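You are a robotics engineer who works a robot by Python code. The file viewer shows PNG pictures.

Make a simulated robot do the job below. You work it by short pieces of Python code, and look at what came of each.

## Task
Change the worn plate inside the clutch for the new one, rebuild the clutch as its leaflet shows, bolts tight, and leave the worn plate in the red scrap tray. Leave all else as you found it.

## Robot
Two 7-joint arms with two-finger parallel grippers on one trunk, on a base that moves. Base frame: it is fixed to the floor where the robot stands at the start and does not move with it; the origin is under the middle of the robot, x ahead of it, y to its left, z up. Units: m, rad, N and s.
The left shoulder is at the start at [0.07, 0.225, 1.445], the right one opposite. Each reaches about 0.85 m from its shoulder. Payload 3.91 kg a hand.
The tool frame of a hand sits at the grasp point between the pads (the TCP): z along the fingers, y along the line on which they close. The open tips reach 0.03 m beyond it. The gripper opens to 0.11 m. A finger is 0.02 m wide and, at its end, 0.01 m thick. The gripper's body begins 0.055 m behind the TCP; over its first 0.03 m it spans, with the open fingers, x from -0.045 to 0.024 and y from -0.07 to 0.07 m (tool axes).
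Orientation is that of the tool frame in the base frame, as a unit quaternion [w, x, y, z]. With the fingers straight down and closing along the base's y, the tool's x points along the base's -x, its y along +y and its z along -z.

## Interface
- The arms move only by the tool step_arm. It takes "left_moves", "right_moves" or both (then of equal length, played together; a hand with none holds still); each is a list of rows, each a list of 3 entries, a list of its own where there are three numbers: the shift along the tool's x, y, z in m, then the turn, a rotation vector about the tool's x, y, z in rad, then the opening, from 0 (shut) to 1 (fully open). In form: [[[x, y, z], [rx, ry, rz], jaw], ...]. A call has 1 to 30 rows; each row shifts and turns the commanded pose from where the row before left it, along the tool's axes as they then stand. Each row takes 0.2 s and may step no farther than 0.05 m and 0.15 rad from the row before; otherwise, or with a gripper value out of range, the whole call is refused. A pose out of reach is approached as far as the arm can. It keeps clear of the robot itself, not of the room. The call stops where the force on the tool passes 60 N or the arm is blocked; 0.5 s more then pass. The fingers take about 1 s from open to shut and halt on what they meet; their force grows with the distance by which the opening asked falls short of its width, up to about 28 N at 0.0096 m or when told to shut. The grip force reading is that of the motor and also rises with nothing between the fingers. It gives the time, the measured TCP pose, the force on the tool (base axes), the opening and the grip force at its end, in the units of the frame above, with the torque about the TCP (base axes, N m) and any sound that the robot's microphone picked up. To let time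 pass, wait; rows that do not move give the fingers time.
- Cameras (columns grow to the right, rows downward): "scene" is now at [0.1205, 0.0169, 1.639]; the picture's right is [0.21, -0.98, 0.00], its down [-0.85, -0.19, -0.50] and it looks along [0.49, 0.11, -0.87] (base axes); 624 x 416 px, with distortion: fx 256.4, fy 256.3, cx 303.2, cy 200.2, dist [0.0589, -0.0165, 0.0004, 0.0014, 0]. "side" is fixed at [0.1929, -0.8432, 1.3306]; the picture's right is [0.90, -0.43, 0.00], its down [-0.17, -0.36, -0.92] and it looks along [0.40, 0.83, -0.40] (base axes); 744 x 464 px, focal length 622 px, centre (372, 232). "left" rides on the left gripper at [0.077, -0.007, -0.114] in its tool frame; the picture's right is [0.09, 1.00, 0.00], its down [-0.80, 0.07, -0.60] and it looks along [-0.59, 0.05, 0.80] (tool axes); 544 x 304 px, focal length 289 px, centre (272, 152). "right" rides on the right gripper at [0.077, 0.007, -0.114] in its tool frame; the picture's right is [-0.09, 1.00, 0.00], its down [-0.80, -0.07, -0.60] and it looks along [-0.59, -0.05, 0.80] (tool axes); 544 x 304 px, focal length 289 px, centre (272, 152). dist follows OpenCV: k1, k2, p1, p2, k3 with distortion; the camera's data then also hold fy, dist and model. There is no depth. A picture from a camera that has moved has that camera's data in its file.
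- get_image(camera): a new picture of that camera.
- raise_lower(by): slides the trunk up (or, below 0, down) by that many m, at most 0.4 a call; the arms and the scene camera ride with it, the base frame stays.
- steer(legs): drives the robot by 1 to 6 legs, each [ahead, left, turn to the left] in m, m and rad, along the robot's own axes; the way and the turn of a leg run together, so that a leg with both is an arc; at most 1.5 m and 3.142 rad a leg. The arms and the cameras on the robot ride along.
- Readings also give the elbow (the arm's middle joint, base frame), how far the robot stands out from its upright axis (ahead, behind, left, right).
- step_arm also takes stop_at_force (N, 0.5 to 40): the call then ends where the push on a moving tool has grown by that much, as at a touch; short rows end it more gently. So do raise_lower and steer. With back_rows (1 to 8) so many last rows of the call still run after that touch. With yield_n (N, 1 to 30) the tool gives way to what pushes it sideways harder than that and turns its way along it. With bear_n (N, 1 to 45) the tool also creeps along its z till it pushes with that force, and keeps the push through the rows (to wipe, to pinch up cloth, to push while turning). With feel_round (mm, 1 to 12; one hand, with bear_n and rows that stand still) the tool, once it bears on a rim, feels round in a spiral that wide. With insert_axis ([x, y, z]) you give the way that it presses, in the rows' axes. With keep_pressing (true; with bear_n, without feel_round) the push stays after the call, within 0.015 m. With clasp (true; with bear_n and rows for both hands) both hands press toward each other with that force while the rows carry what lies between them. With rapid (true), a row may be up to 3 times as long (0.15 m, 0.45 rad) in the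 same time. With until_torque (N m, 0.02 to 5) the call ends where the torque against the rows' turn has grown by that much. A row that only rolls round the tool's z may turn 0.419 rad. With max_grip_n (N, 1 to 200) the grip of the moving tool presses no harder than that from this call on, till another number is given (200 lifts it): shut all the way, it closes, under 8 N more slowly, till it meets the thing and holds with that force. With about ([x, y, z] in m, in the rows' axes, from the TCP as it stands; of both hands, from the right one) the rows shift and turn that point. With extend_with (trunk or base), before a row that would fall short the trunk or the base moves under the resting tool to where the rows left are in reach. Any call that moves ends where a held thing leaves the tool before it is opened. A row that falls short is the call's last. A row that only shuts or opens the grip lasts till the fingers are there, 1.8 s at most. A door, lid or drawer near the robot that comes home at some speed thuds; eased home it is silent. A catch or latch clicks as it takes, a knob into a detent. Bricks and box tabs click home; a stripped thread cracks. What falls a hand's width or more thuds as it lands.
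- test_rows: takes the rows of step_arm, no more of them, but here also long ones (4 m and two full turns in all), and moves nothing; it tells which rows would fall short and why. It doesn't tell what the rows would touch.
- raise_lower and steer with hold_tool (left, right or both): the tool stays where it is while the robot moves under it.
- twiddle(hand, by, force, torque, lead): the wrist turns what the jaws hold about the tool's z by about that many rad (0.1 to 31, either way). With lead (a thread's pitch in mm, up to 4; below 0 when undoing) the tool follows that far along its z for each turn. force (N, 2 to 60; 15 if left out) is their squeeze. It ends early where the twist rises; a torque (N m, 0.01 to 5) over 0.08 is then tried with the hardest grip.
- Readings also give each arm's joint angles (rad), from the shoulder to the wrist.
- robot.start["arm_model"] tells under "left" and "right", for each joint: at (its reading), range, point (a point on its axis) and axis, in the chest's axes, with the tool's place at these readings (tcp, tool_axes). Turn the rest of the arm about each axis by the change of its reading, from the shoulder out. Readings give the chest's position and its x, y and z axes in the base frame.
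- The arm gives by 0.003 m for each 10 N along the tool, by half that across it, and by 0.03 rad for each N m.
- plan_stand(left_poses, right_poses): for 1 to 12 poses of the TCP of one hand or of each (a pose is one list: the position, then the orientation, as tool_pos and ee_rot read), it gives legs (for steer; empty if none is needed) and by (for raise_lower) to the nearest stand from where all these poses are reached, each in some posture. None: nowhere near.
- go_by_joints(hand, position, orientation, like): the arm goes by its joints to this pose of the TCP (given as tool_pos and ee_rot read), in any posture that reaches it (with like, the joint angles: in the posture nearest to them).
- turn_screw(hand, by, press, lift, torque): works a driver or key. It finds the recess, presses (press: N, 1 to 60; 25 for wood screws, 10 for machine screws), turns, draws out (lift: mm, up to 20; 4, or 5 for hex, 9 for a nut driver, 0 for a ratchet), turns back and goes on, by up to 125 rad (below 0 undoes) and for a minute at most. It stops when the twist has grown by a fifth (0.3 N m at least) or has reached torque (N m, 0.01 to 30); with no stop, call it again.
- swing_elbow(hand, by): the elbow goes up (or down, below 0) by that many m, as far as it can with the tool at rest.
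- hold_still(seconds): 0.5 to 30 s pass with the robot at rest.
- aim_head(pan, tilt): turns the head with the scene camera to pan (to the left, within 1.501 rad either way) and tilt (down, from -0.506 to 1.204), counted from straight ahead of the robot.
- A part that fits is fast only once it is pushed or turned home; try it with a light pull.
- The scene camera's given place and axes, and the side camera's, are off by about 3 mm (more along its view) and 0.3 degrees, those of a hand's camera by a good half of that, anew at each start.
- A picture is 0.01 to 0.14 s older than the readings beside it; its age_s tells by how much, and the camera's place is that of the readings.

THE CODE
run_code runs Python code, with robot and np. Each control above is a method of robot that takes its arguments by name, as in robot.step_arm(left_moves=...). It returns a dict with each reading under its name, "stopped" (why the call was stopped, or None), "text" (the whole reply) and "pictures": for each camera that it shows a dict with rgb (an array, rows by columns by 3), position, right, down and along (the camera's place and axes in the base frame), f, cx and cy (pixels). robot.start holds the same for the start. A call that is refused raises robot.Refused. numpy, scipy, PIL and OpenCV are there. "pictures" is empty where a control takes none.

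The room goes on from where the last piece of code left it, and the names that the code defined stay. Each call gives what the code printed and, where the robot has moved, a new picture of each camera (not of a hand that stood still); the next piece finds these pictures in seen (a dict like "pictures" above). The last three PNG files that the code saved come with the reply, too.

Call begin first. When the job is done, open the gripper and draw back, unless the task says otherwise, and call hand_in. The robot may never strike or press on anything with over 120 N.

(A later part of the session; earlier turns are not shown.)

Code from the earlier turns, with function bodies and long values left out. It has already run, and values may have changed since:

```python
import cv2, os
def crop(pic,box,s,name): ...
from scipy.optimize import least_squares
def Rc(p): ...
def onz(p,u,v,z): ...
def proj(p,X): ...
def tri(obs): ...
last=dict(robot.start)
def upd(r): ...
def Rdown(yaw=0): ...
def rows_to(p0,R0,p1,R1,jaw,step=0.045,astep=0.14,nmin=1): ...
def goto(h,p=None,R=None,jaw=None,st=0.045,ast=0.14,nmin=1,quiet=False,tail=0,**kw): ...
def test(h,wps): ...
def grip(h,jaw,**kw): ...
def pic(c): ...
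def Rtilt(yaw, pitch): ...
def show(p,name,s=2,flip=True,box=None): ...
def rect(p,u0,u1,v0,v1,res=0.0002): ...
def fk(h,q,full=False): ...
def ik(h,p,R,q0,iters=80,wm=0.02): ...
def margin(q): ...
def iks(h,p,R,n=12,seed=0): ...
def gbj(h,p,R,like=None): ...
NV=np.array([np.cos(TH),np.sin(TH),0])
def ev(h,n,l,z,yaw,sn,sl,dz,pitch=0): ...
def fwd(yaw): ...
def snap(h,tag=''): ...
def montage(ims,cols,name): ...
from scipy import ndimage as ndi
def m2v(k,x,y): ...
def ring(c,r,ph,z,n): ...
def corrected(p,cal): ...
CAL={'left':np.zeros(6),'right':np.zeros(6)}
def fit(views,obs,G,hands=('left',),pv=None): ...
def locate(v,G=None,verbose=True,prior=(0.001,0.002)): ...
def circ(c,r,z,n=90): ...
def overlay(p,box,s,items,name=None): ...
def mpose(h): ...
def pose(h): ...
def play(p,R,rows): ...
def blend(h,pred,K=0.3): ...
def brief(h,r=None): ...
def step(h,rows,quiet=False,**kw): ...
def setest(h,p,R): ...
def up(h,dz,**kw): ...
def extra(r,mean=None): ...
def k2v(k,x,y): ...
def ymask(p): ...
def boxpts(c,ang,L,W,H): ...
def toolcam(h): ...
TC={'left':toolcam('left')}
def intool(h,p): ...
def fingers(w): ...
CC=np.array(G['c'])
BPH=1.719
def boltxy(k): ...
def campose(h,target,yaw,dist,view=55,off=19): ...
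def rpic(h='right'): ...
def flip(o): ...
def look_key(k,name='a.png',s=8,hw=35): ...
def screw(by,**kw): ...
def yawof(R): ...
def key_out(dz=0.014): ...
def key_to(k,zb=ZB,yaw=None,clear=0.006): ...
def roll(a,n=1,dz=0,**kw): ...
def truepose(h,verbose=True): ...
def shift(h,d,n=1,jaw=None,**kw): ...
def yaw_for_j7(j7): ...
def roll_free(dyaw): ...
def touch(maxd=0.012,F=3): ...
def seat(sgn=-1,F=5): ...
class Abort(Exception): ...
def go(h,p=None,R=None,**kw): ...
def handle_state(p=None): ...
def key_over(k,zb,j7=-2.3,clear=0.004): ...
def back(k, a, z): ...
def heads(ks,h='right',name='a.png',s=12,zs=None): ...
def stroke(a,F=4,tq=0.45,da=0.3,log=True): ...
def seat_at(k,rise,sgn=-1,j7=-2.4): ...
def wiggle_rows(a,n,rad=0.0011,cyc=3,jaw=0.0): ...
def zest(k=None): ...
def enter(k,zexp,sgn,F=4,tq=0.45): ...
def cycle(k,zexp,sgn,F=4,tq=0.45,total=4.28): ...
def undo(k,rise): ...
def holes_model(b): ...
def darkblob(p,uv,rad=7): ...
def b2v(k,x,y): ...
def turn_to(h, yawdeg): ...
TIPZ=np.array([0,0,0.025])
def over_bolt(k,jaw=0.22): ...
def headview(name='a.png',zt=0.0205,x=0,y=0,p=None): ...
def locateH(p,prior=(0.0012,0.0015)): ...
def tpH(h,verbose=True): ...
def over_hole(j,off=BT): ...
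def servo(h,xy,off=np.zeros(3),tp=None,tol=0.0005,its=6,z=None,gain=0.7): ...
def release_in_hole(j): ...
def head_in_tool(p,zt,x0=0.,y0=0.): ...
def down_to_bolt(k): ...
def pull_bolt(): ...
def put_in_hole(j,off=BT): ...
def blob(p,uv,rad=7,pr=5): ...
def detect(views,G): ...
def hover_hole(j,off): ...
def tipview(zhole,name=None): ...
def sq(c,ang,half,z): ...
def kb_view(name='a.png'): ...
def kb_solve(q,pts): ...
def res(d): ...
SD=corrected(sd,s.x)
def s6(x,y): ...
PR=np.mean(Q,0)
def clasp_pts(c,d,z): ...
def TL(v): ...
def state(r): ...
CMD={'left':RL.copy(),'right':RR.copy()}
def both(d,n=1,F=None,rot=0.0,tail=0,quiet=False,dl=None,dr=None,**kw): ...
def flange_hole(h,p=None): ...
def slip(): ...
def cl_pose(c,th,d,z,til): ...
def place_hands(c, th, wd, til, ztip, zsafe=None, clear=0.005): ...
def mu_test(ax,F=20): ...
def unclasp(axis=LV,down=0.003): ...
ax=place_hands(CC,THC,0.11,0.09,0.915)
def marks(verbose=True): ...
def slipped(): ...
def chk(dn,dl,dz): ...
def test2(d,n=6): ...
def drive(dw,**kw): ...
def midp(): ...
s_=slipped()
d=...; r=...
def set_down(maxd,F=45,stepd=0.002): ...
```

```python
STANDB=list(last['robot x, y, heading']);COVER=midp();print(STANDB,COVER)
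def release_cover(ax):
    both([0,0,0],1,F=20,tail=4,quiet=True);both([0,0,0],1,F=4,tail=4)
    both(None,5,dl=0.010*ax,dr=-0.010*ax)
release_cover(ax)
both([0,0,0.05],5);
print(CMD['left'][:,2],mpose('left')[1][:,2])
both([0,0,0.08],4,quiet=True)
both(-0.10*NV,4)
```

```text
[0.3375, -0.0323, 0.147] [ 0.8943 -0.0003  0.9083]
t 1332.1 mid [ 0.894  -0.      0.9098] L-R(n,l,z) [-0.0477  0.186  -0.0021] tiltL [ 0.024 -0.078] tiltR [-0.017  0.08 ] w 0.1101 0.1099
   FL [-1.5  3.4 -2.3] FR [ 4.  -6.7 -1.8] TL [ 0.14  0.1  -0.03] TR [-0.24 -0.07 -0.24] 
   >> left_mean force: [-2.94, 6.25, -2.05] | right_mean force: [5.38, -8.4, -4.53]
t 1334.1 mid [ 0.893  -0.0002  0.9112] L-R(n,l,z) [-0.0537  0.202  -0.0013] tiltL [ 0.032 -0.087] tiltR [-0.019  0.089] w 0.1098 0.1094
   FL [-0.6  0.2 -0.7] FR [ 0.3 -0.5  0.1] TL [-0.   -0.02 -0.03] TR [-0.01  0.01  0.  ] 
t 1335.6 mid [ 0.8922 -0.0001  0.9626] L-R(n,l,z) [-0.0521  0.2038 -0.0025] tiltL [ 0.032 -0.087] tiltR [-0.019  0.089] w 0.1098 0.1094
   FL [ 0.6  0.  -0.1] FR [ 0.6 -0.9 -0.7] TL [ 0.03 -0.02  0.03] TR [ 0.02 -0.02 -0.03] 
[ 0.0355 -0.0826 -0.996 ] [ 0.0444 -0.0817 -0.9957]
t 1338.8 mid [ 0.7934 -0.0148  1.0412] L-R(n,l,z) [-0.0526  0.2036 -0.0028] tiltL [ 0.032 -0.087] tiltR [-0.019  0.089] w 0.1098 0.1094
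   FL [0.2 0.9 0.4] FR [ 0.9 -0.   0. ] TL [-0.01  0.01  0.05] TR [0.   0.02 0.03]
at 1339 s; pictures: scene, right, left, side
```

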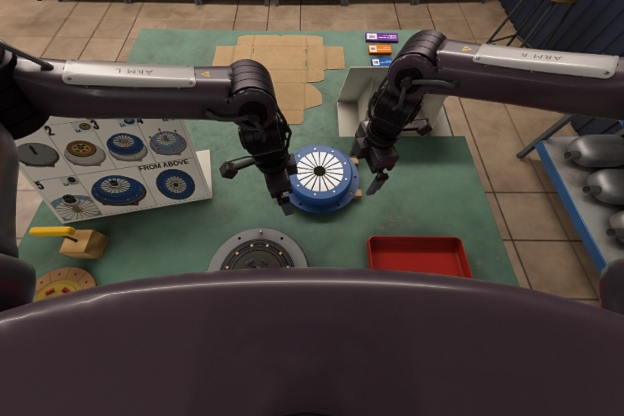

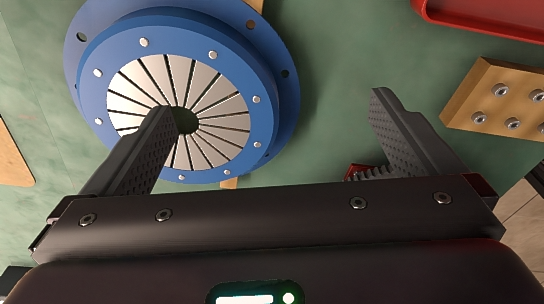

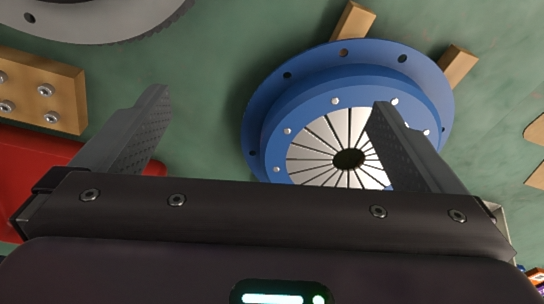

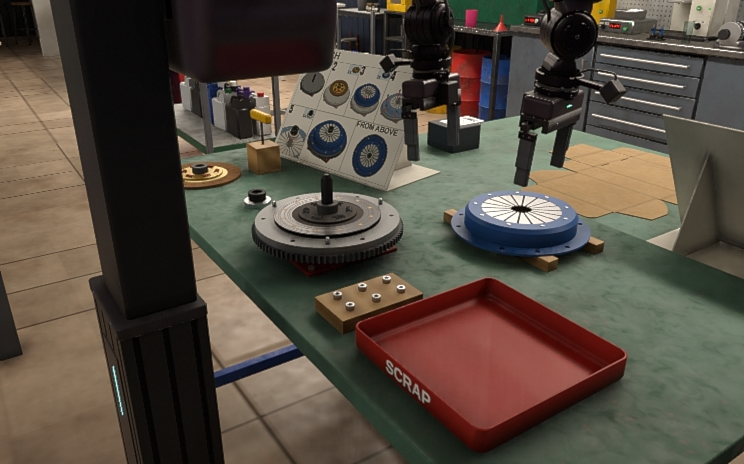

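```python
STANDA=np.array([0.1327,0.0591,0.151])
r=upd(robot.raise_lower(by=0.03))
r=drive(STANDA[:2]-np.array(last['robot x, y, heading'][:2]))
go('left',[0.50,0.40,1.07],Rdown(np.radians(-60)))
WV=[]
for yaw,d,z in[(60,0.07,1.05),(120,0.07,1.05),(180,0.06,1.05)]:
    y=np.radians(yaw);go('right',np.r_[CC,z]-d*fwd(y),Rdown(y));WV.append(snap('right'))
montage([cv2.resize(v['rgb'][:190,90:450],None,fx=2,fy=2,interpolation=cv2.INTER_CUBIC) for v in WV],2,'a.png')
crop(pic('side'),(240,160,420,290),7,'b.png')
```

```text
base [0.1373, 0.0559, 0.152]
t 1342.2 mid [0.5861 0.0755 1.0718] L-R(n,l,z) [-0.0529  0.204  -0.0037] tiltL [ 0.033 -0.086] tiltR [-0.018  0.091] w 0.1098 0.1094
   FL [ 0.2  0.6 -0.8] FR [-0.   0.6  0.4] TL [-0.02 -0.03 -0.04] TR [ 0.01 -0.02 -0.05]
at 1353 s; pictures: scene, right, left, side, a.png, b.png
```

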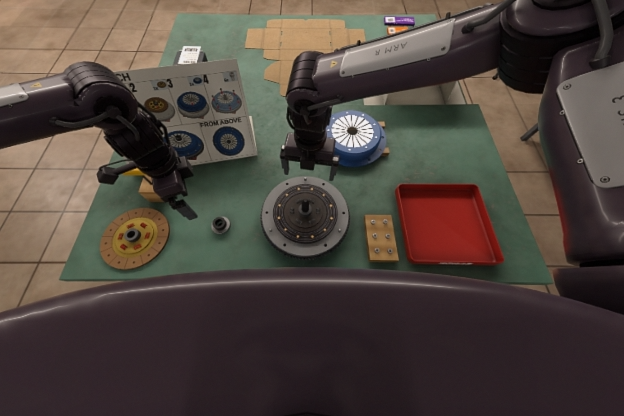

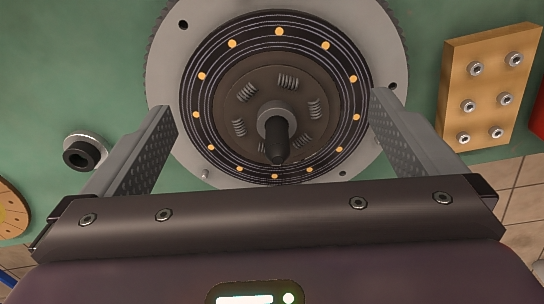

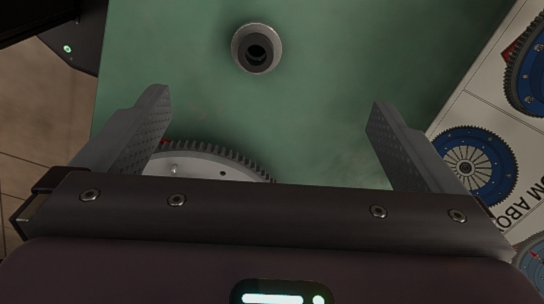

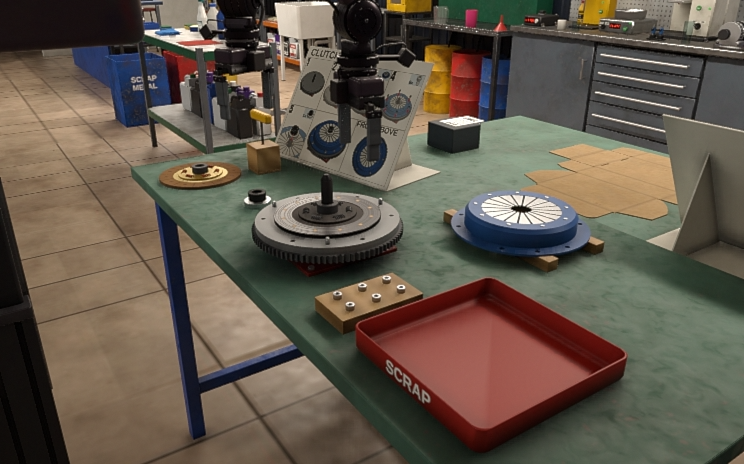

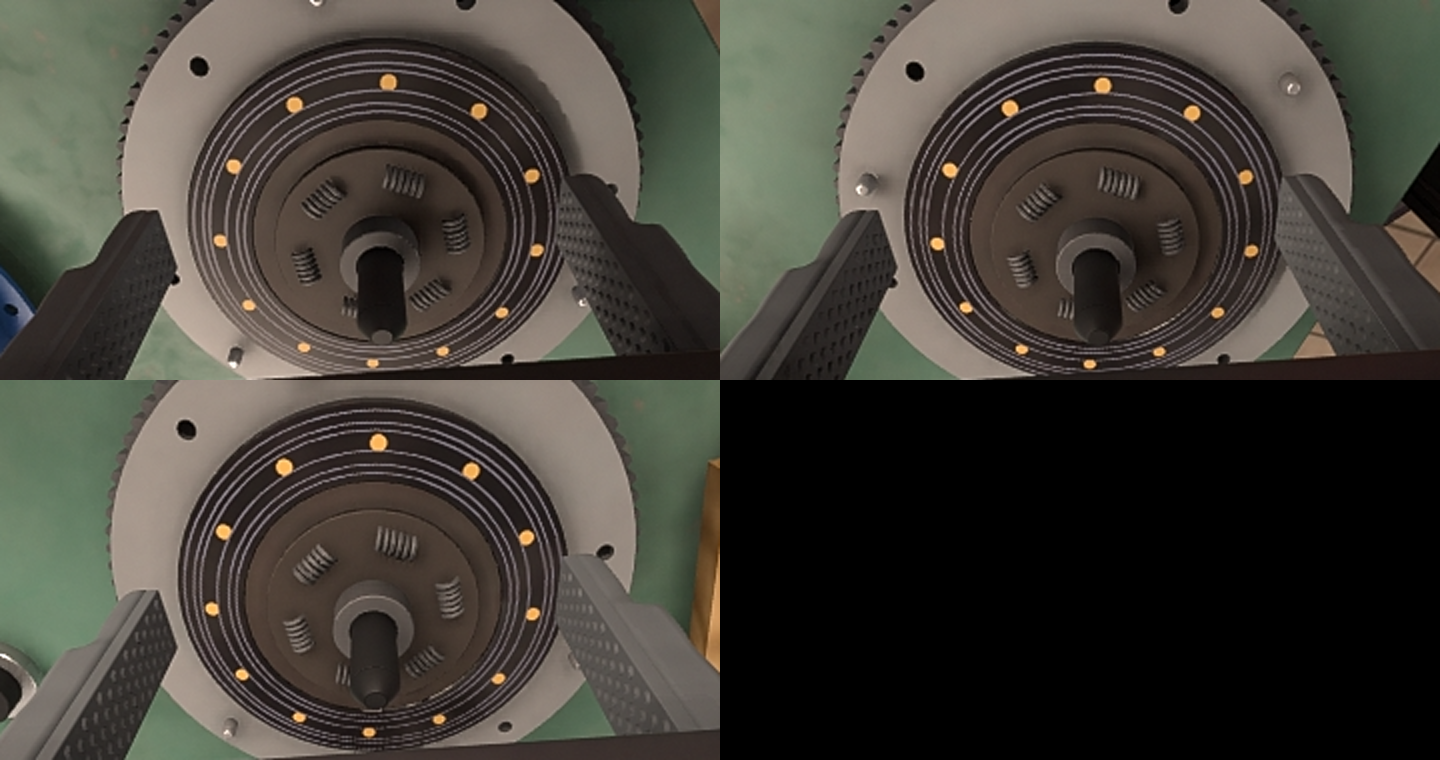

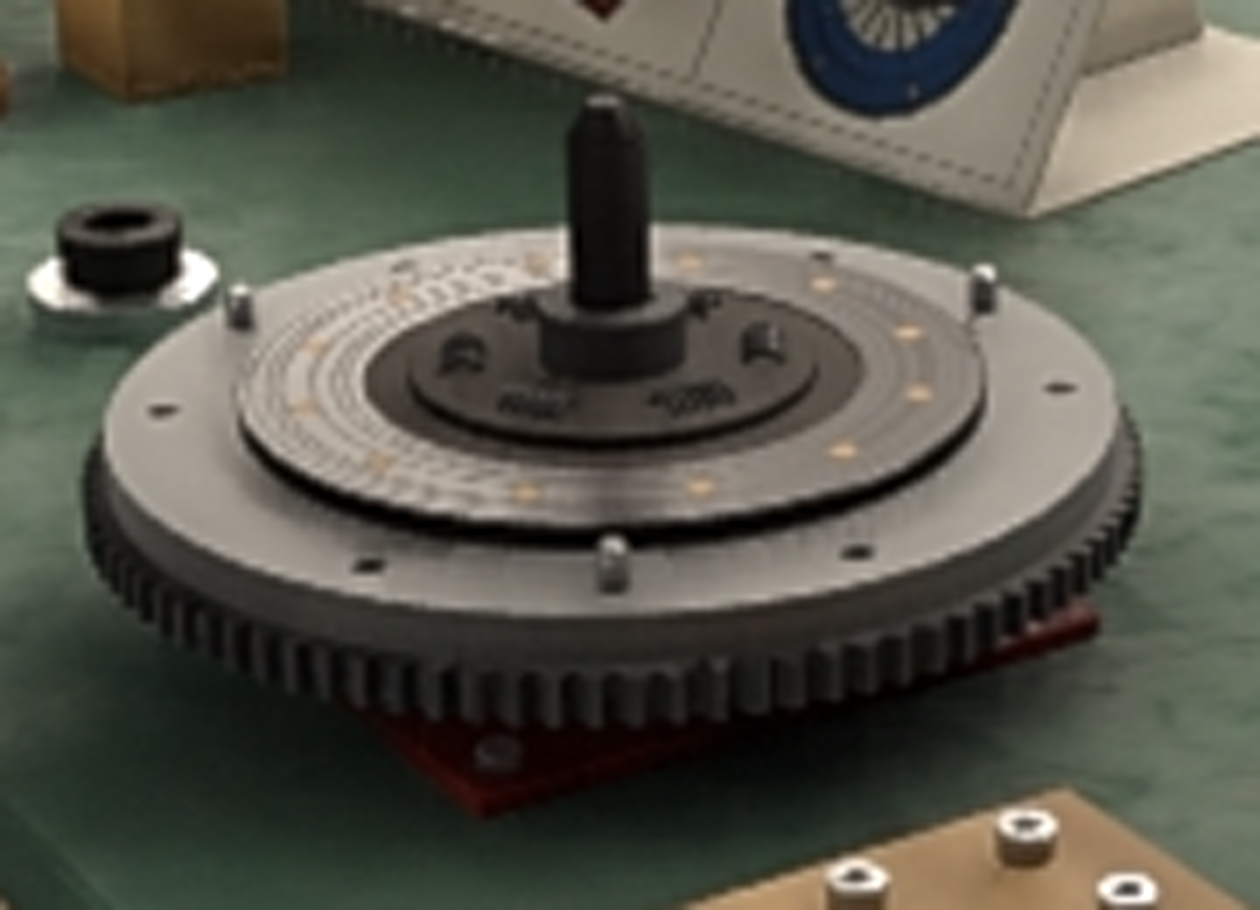

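```python
def greyhole(p,uv,pr,rad=7):
    im=p['rgb'].astype(float);u,v=int(round(uv[0])),int(round(uv[1]));R_=int(rad+pr*0.6);v0=max(v-R_,0);u0=max(u-R_,0)
    w=im[v0:v+R_+1,u0:u+R_+1].mean(2)
    if min(w.shape)<8: return None
    bg=np.percentile(w,70);m=ndi.binary_fill_holes(w<0.68*bg);lab,n=ndi.label(m);best=None
    for k in range(1,n+1):
        ys,xs=np.nonzero(lab==k)
        if len(ys)<12 or ys.min()==0 or xs.min()==0 or ys.max()==w.shape[0]-1 or xs.max()==w.shape[1]-1: continue
        c=np.array([xs.mean()+u0,ys.mean()+v0]);d=np.linalg.norm(c-uv)
        if d<rad and(best is None or d<best[0]): best=(d,c,len(ys))
    return best and (best[1],best[2])
ZF=0.9075
def fobs(p,zf=None):
    vc=corrected(p,CAL[p['hand']]);ob=[]
    for k in range(6):
        X=np.r_[boltxy(k),zf or ZF];uv=proj(vc,X);dist=(X-vc['position'])@vc['along']
        if dist<0.03 or not(0<uv[1]<176 and 0<uv[0]<544): continue
        d=greyhole(p,uv,0.004*289/dist+1)
        if d:
            a=cv2.contourArea(proj(vc,circ(X,.004,X[2])).astype(np.float32))
            if 0.7<d[1]/a<1.3: ob.append((k,d[0],0.008*np.sqrt(d[1]/a)))
    return vc,ob
O=[fobs(v) for v in WV];print([[(k,round(d,4)) for k,c,d in o[1]] for o in O])
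def res(x):
    D=x[1:].reshape(-1,6)
    return np.r_[np.ravel([(proj(corrected(vc,d),np.r_[boltxy(k),x[0]])-c)/0.3 for (vc,ob),d in zip(O,D) for k,c,_ in ob]),(D/np.array([.0008]*3+[.001]*3)).ravel()]
s=least_squares(res,np.r_[ZF,np.zeros(18)],x_scale=1e-3,loss='soft_l1');print(s.x[0],s.x[1:].reshape(-1,6)*1000,s.fun.round(1))
WL=[corrected(vc,d) for (vc,ob),d in zip(O,s.x[1:].reshape(-1,6))]
DOW=np.array([CC+0.114*fwd(BPH+np.radians(a))[:2] for a in(30,150,270)])
items=[circ(CC,.018,.933),circ(CC,.018,.9185),circ(CC,.093,.9135,200),circ(CC,.011,.933,30),np.vstack([circ(d,.0035,ZF,12) for d in DOW]),np.vstack([circ(d,.002,0.9205,8) for d in DOW])]
overlay(WL[1],(130,0,410,190),5,items,'a.png');overlay(SD,(240,160,420,290),7,items,'b.png')
```

```text
[[(3, np.float64(0.0081))], [(4, np.float64(0.008))], [(2, np.float64(0.008)), (5, np.float64(0.008))]]
0.9056107838898066 [[-0.0835  0.0671  0.0038 -0.0262 -0.0314 -0.0205]
 [ 0.2998 -0.89   -0.1616  0.2641  0.0911  0.1127]
 [ 0.1907 -0.3787 -0.6125  0.2475  0.2707 -0.3243]] [-0.   0.   0.1 -0.2  0.9 -0.3 -0.4  0.1 -0.1  0.1  0.  -0.  -0.  -0.   0.4 -1.1 -0.2  0.3  0.1  0.1  0.2 -0.5 -0.8  0.2  0.3 -0.3]
at 1353 s; pictures: a.png, b.png
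```

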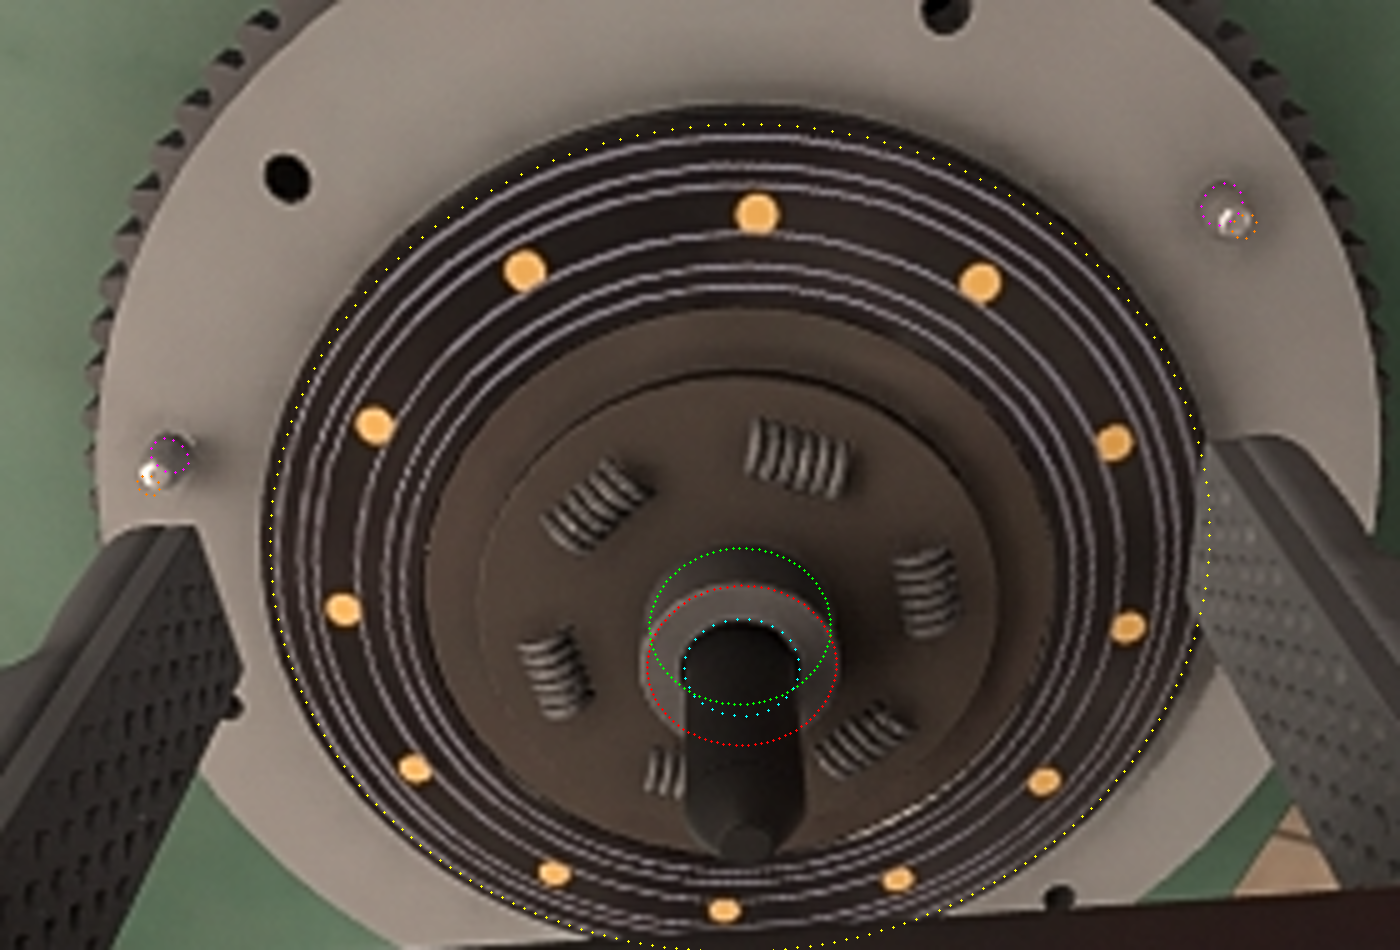

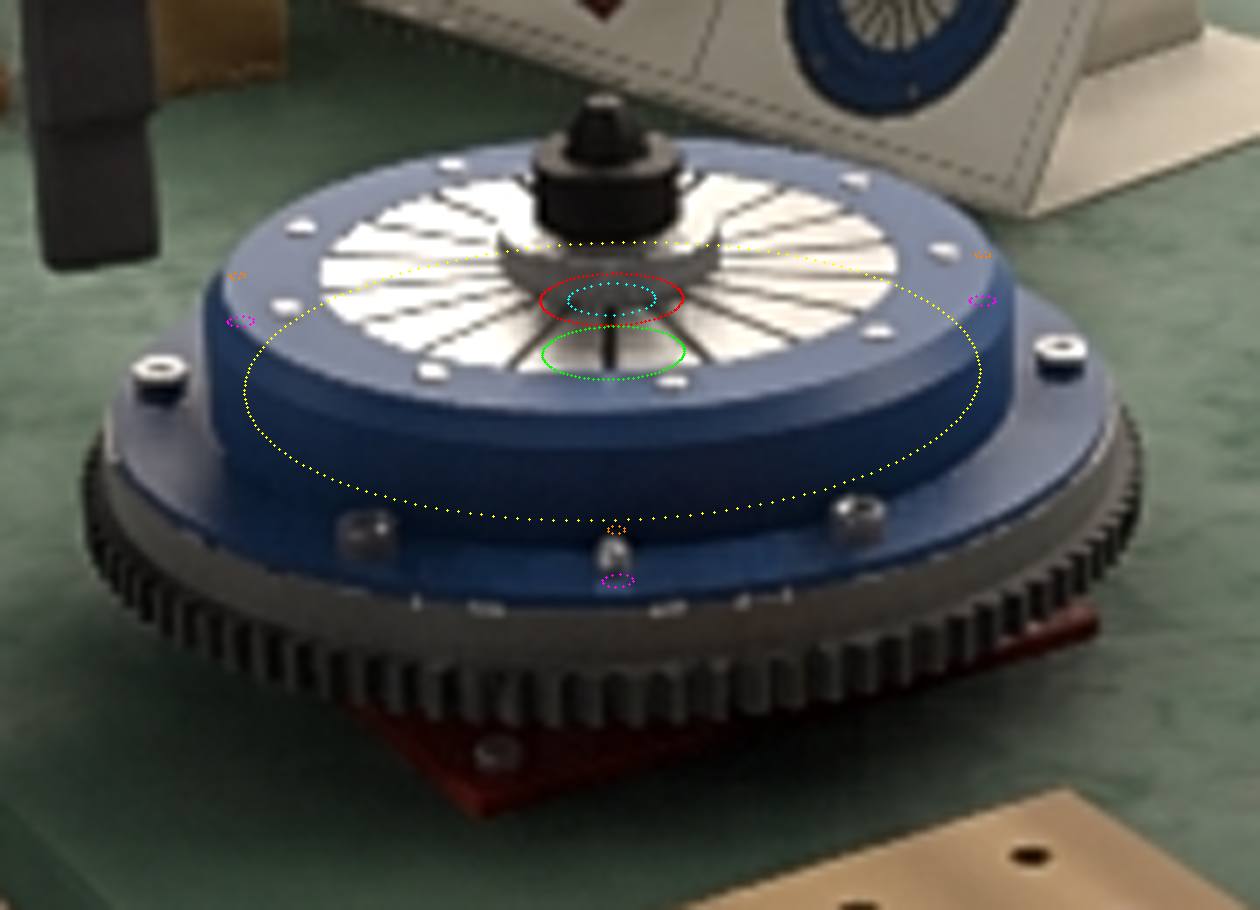

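```python
ZF=0.9062
def v5(x,y): return (130+(x+.5)/5-.5,(y+.5)/5-.5)
for xy in[(798,460),(597,507),(555,675),(928,592),(865,740)]:
    X=onz(WL[1],*v5(*xy),0.921)[:2]-CC;print(np.linalg.norm(X).round(4),np.degrees(np.arctan2(X[1],X[0])).round(1)%60)
def locateF(p,prior=(0.0012,0.0015)):
    vc,ob=fobs(p)
    def res(d):
        w=corrected(vc,d);return np.r_[np.ravel([(proj(w,np.r_[boltxy(k),ZF])-c)/0.25 for k,c,_ in ob]),d/np.array([prior[0]]*3+[prior[1]]*3)]
    s=least_squares(res,np.zeros(6),loss='soft_l1',x_scale=1e-3);return corrected(vc,s.x),len(ob)
def tpF(h,verbose=True):
    p=rpic(h);w,n=locateF(p);R=Rc(w)@Rc(TC[h]).T;t=w['position']-R@TC[h]['position']
    if verbose: print('  trueF',n,t,R[:2,2])
    return t,R,n,w
```

```text
0.0386 39.8
0.0388 38.9
0.0382 38.8
0.0375 39.900000000000006
0.0366 40.80000000000001
at 1353 s; pictures: none, as the robot has not moved
```

```python
RW=Rdown(np.radians(99.5))
go('right',np.r_[CC,1.05],RW,jaw=0.43)
go('right',np.r_[CC,1.02],RW)
w=servo('right',CC,TIPZ,tpF,its=3,tol=0.0007)
go('right',np.r_[pose('right')[0][:2],0.968],RW,st=0.015,stop_at_force=5)
w=servo('right',CC,TIPZ,tpF,its=3,tol=0.0007)
r=goto('right',np.r_[pose('right')[0][:2],0.951],RW,st=0.004,stop_at_force=4)
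t,R=pose('right');overlay(intool('right',rpic()),(170,20,380,190),6,[circ([0,0],.0185,t[2]-0.932),fingers(last['right_gripper_width'])],'a.png')
```

```text
servo right 3:[ 0.3 -0.   0. ] z 1.0192
  servo right 2:[-0.8 -0.2  0. ] 2:[-0.3 -0.3  0. ] z 0.9688
right t 1360.8 p [0.5583 0.1179 0.9532] est [0.5583 0.1179 0.9532] tilt [ 0. -0.] yaw 99.7 F [0.0, -0.4, -1.2] T [-0.02, -0.02, -0.02] w 0.048 ff 0.0 stop: stopped in row 5 (right hand): the force on the tool changed by as much as was asked; the commanded pose now lies on the row's line, as far along as the tool got
at 1361 s; pictures: scene, right, side, a.png
```

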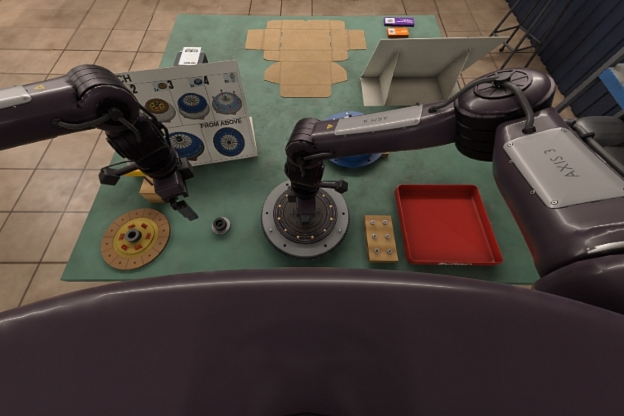

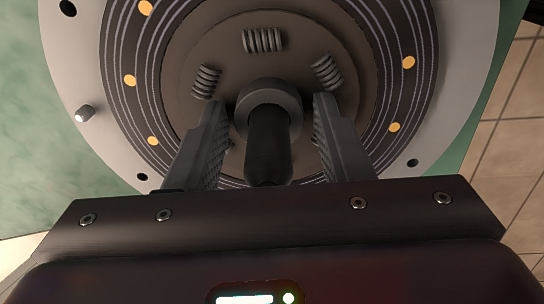

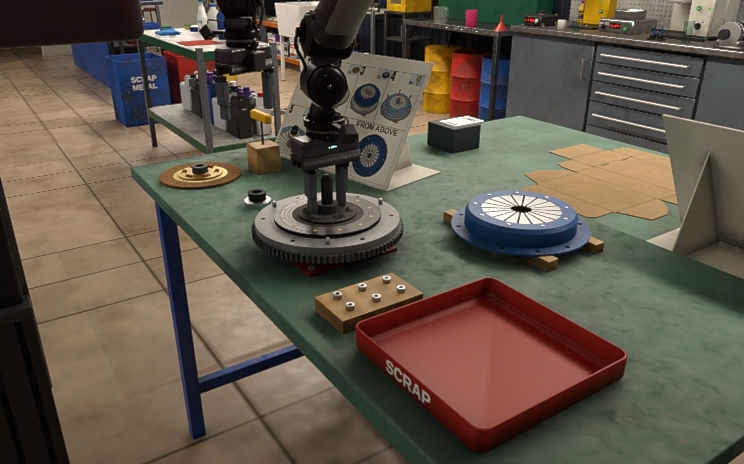

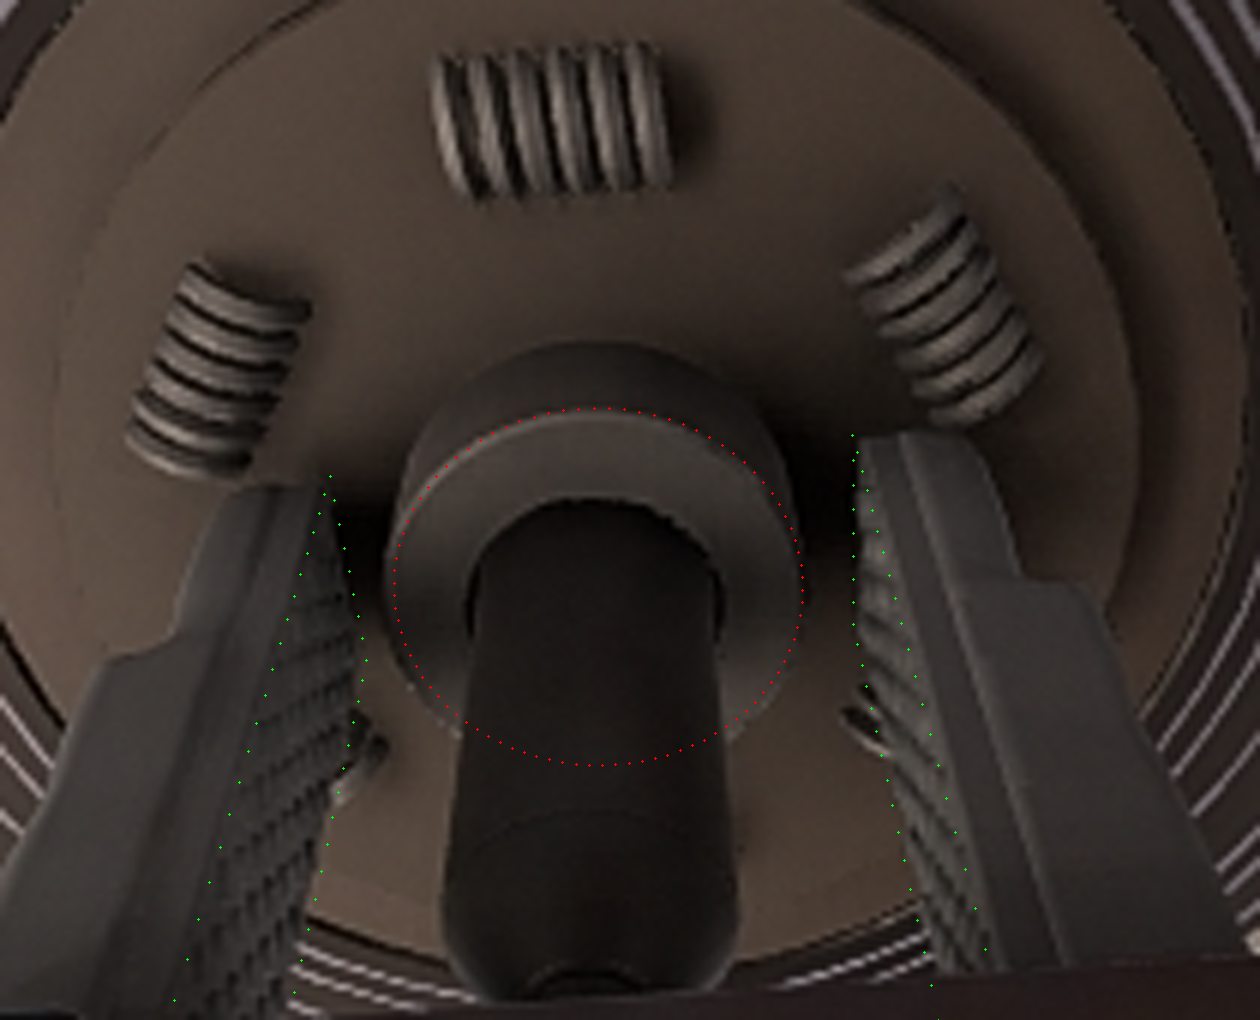

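```python
grip('right',0.0,max_grip_n=200)
ZW=pose('right')[0][2]
r=up('right',0.012,st=0.002,stop_at_force=20,tail=3)
crop(pic('side'),(240,150,420,280),7,'a.png')
```

```text
right t 1361.7 p [0.5588 0.1174 0.9532] est [0.5584 0.1179 0.9532] tilt [-0.002  0.004] yaw 99.5 F [0.6, -0.5, 1.6] T [-0.04, -0.02, -0.02] w 0.0376 ff 28.4 stop: None
   >> left_mean force: [0.4, 0.01, 0.1] | right_mean force: [0.01, -0.02, 0.87]
right t 1363.7 p [0.5587 0.1174 0.9617] est [0.5585 0.1177 0.9642] tilt [-0.002  0.004] yaw 99.5 F [-0.1, -0.4, -8.1] T [-0.03, 0.01, 0.01] w 0.0376 ff 28.0 stop: None
   >> left_mean force: [0.13, -0.04, 0.1] | right_mean force: [0.03, -0.36, -8.16]
at 1364 s; pictures: scene, right, side, a.png
```

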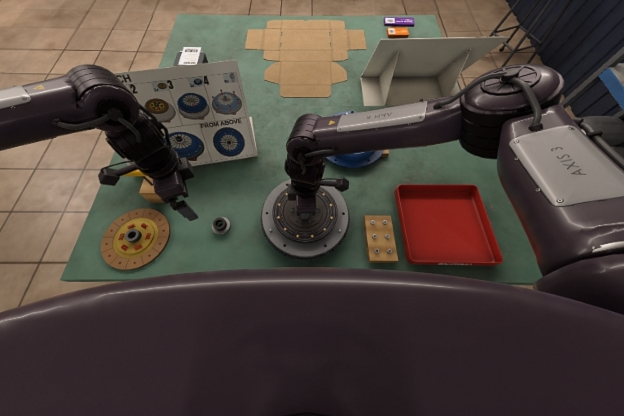

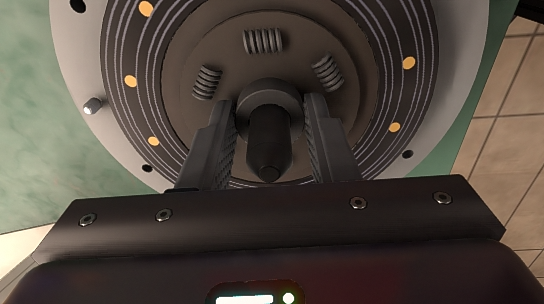

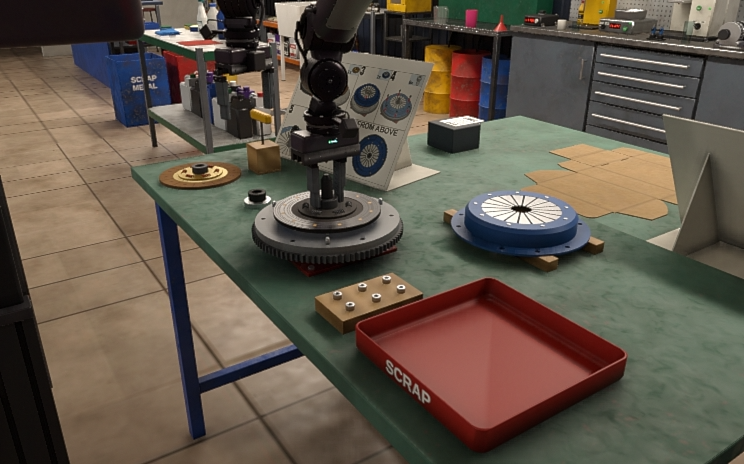

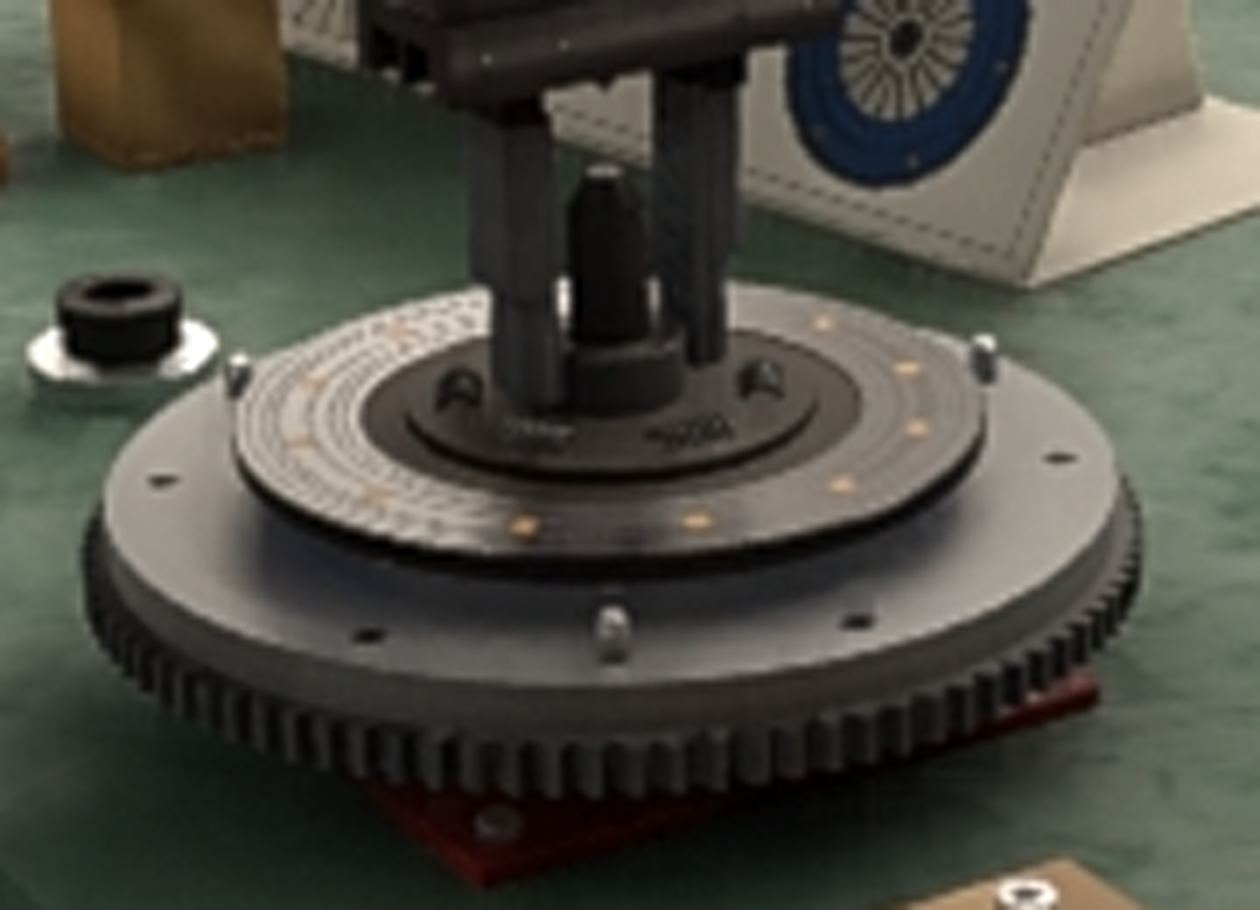

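```python
r=up('right',0.092,st=0.005,stop_at_force=10,tail=2)
TRAY=np.array([0.612,-0.299])
if not r['stopped']:
    go('right',np.r_[TRAY,pose('right')[0][2]],RW,st=0.015)
    goto('right',np.r_[TRAY,0.95],RW,st=0.012,tail=2)
crop(pic('side'),(340,230,640,460),4,'a.png')
```

```text
right t 1368.0 p [0.5585 0.1147 1.0554] est [0.5585 0.1168 1.0559] tilt [-0.006  0.005] yaw 99.7 F [-0.2, 0.8, -8.5] T [0.0, 0.0, -0.02] w 0.0376 ff 28.0 stop: None
   >> left_mean force: [0.03, 0.14, -0.15] | right_mean force: [-0.39, -0.18, -8.07]
right t 1377.2 p [ 0.6118 -0.2994  0.949 ] est [ 0.6119 -0.2991  0.9497] tilt [-0.002  0.001] yaw 99.2 F [0.5, -0.3, -7.1] T [-0.03, 0.0, -0.02] w 0.0376 ff 27.6 stop: None
   >> left_mean force: [-0.09, -0.09, 0.21] | right_mean force: [-0.22, -0.3, -8.04]
at 1377 s; pictures: scene, right, side, a.png
```

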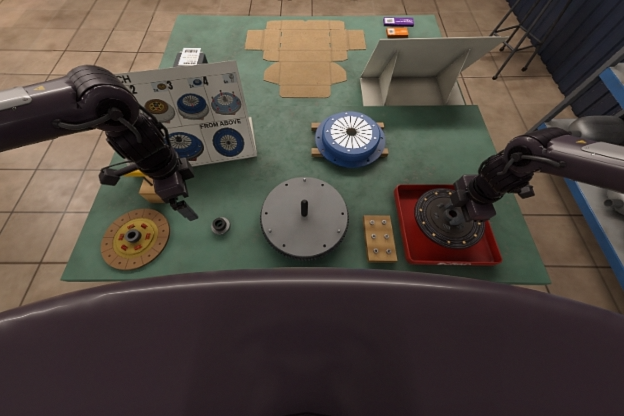

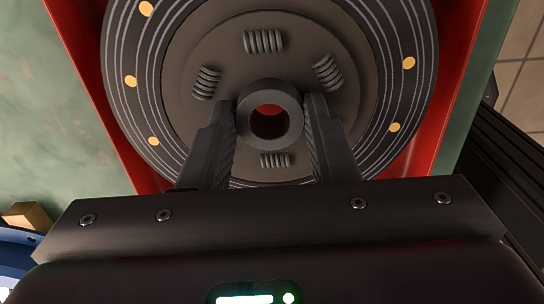

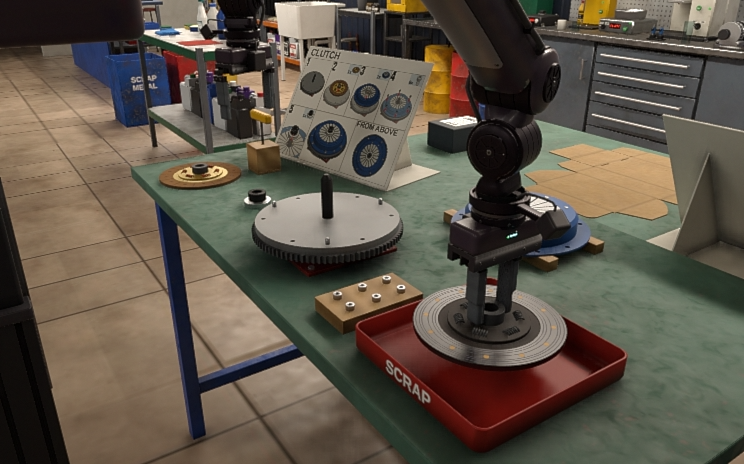

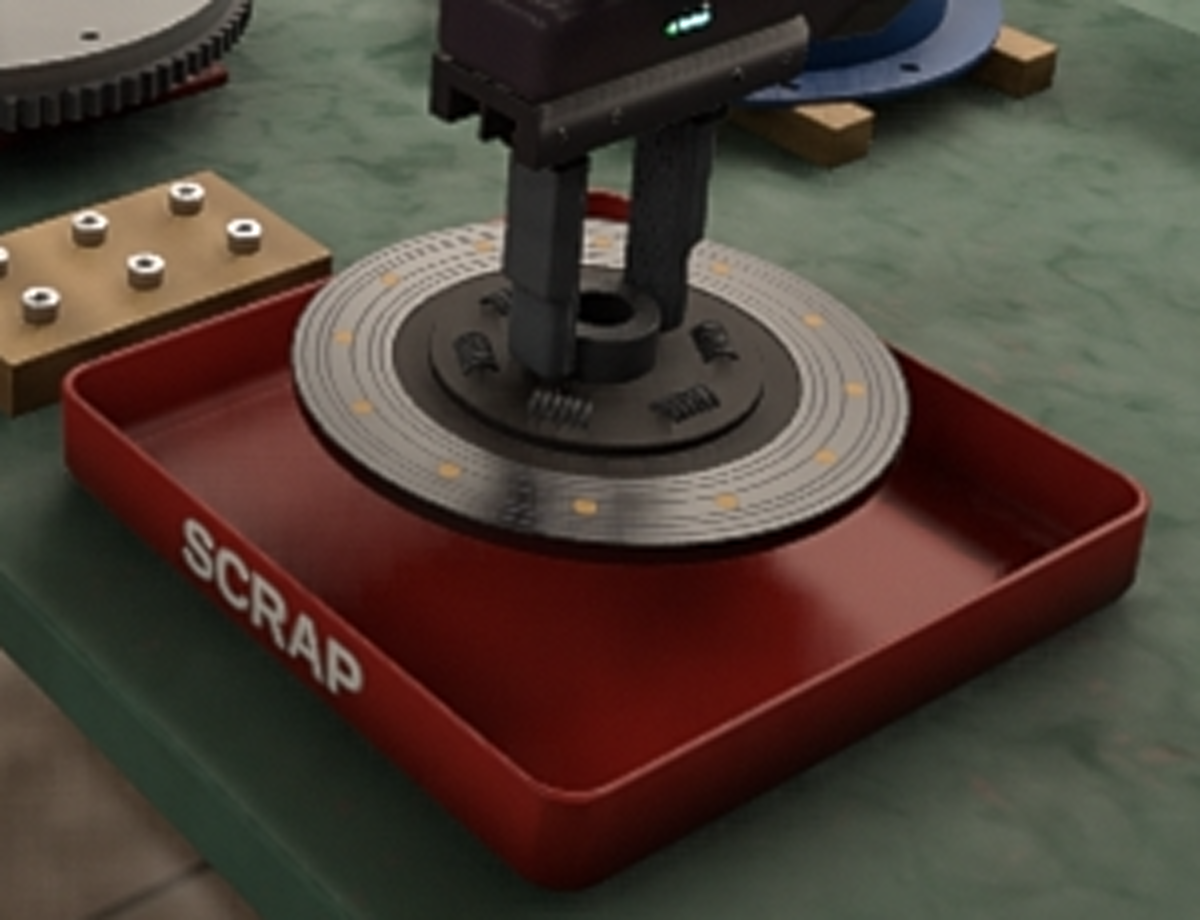

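```python
def lay_down(h,maxd,stepd=0.001,lim=-1.0):
    for i in range(int(round(maxd/stepd))):
        shift(h,[0,0,-stepd],quiet=True)
        if last[h+'_force'][2]>lim: break
    brief(h)
    return last[h+'_force'][2]>lim
go('right',np.r_[TRAY,0.907],RW,st=0.005,stop_at_force=5)
if lay_down('right',0.015):
    grip('right',0.45,quiet=True);up('right',0.14,st=0.03,quiet=True)
NP=np.array([0.425,0.606]);NVW=[]
for yaw,d,z in[(-20,0.04,1.03),(-80,0.04,1.03),(-140,0.04,1.03)]:
    y=np.radians(yaw);go('left',np.r_[NP,z]-d*fwd(y),Rdown(y));NVW.append(corrected(snap('left'),CAL['left']));print(last['left_joint angles'])
montage([cv2.resize(v['rgb'][:190,90:450],None,fx=2,fy=2,interpolation=cv2.INTER_CUBIC) for v in NVW],2,'a.png')
```

```text
right t 1384.3 p [ 0.6112 -0.2989  0.9001] est [ 0.6112 -0.2991  0.8987] tilt [-0.003  0.003] yaw 99.7 F [0.1, -2.2, 2.9] T [0.01, 0.11, 0.04] w 0.0376 ff 28.0 stop: None
[1.426, 1.637, -1.836, 1.719, -1.161, -0.049, 1.141]
[1.375, 1.522, -1.766, 1.545, -1.182, 0.0, 0.051]
[1.367, 1.415, -1.735, 1.484, -1.203, 0.0, -0.951]
at 1395 s; pictures: scene, right, left, side, a.png
```

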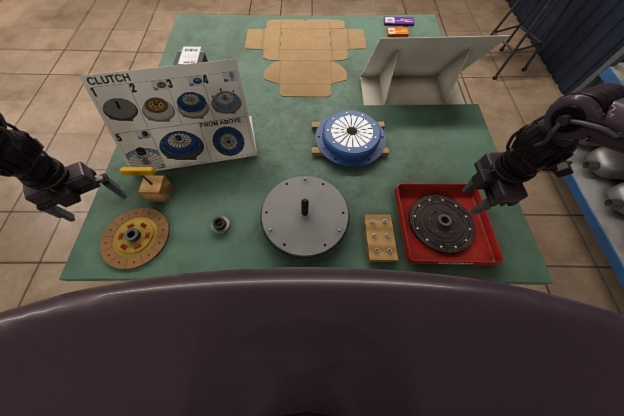

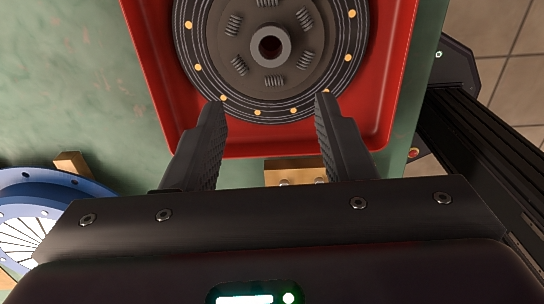

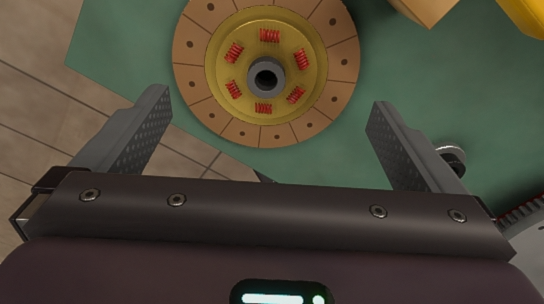

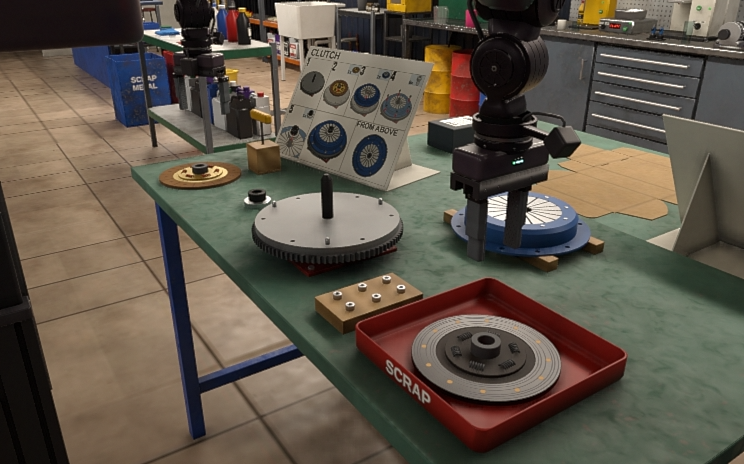

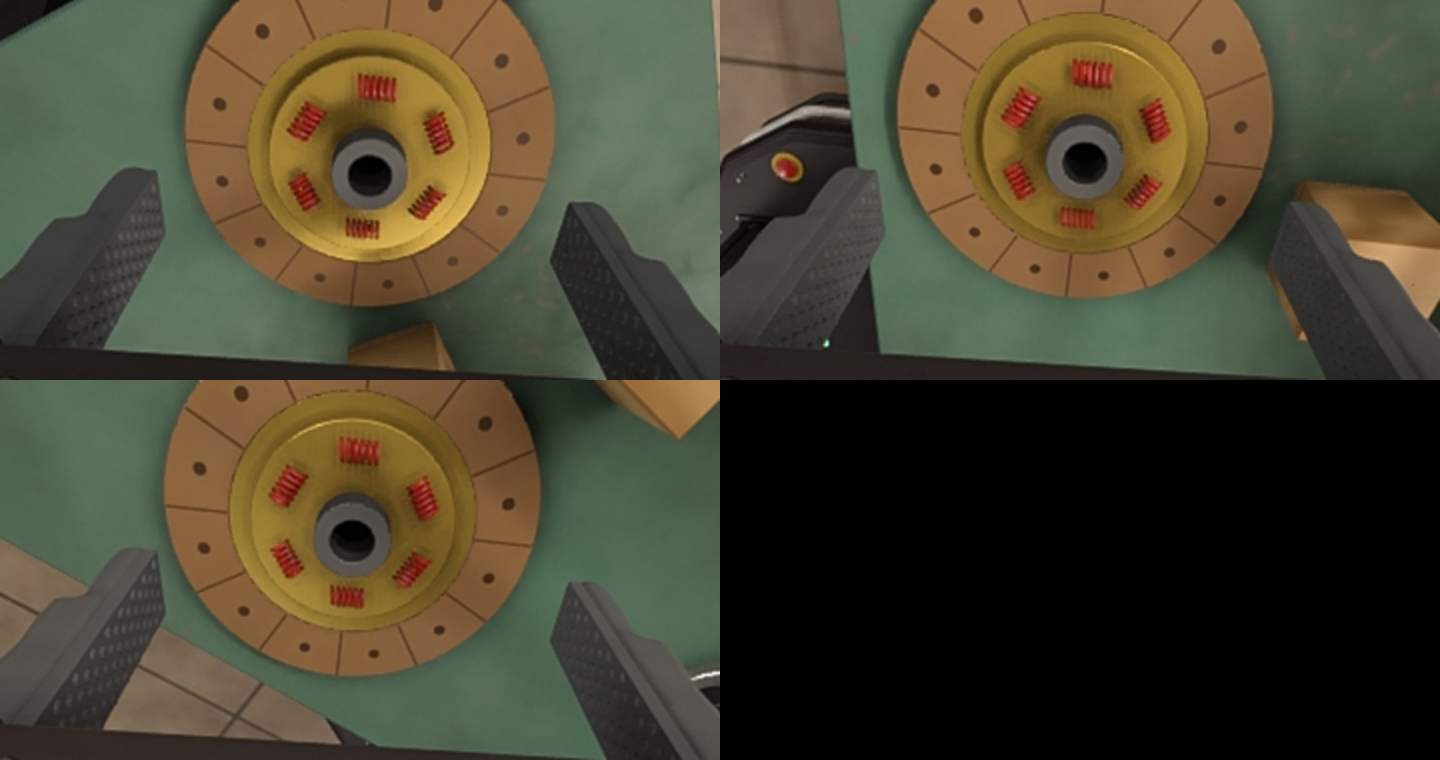

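```python
def n2v(k,x,y): return (NVW[k],(x-720*(k%2)+.5)/2-.5+90,(y-380*(k//2)+.5)/2-.5)
X,e=tri([n2v(0,369,175),n2v(1,1084,163),n2v(2,352,541)]);print(X,e);NPC=X[:2]
RN=Rdown(np.radians(-81))
go('left',np.r_[NPC,1.0],RN,jaw=0.43)
go('left',np.r_[NPC,0.918],RN,st=0.02,stop_at_force=5)
def hubview(h,ztop,name='a.png',r=.0188):
    t,R=pose(h);return overlay(intool(h,rpic(h)),(200,40,345,180),7,[circ([0,0],r,t[2]-ztop),circ([0,0],.0113,t[2]-ztop),fingers(last[h+'_gripper_width'])],name)
hubview('left',X[2]);brief('left')
```

```text
[0.4279 0.6078 0.8744] [0.0007 0.0014 0.0009]
left t 1401.0 p [0.4291 0.6084 0.9172] est [0.4282 0.608  0.9178] tilt [0.004 0.005] yaw -80.9 F [-0.1, 0.0, -0.2] T [0.01, -0.01, 0.04] w 0.0476 ff 0.0 stop: None
at 1401 s; pictures: scene, left, side, a.png
```

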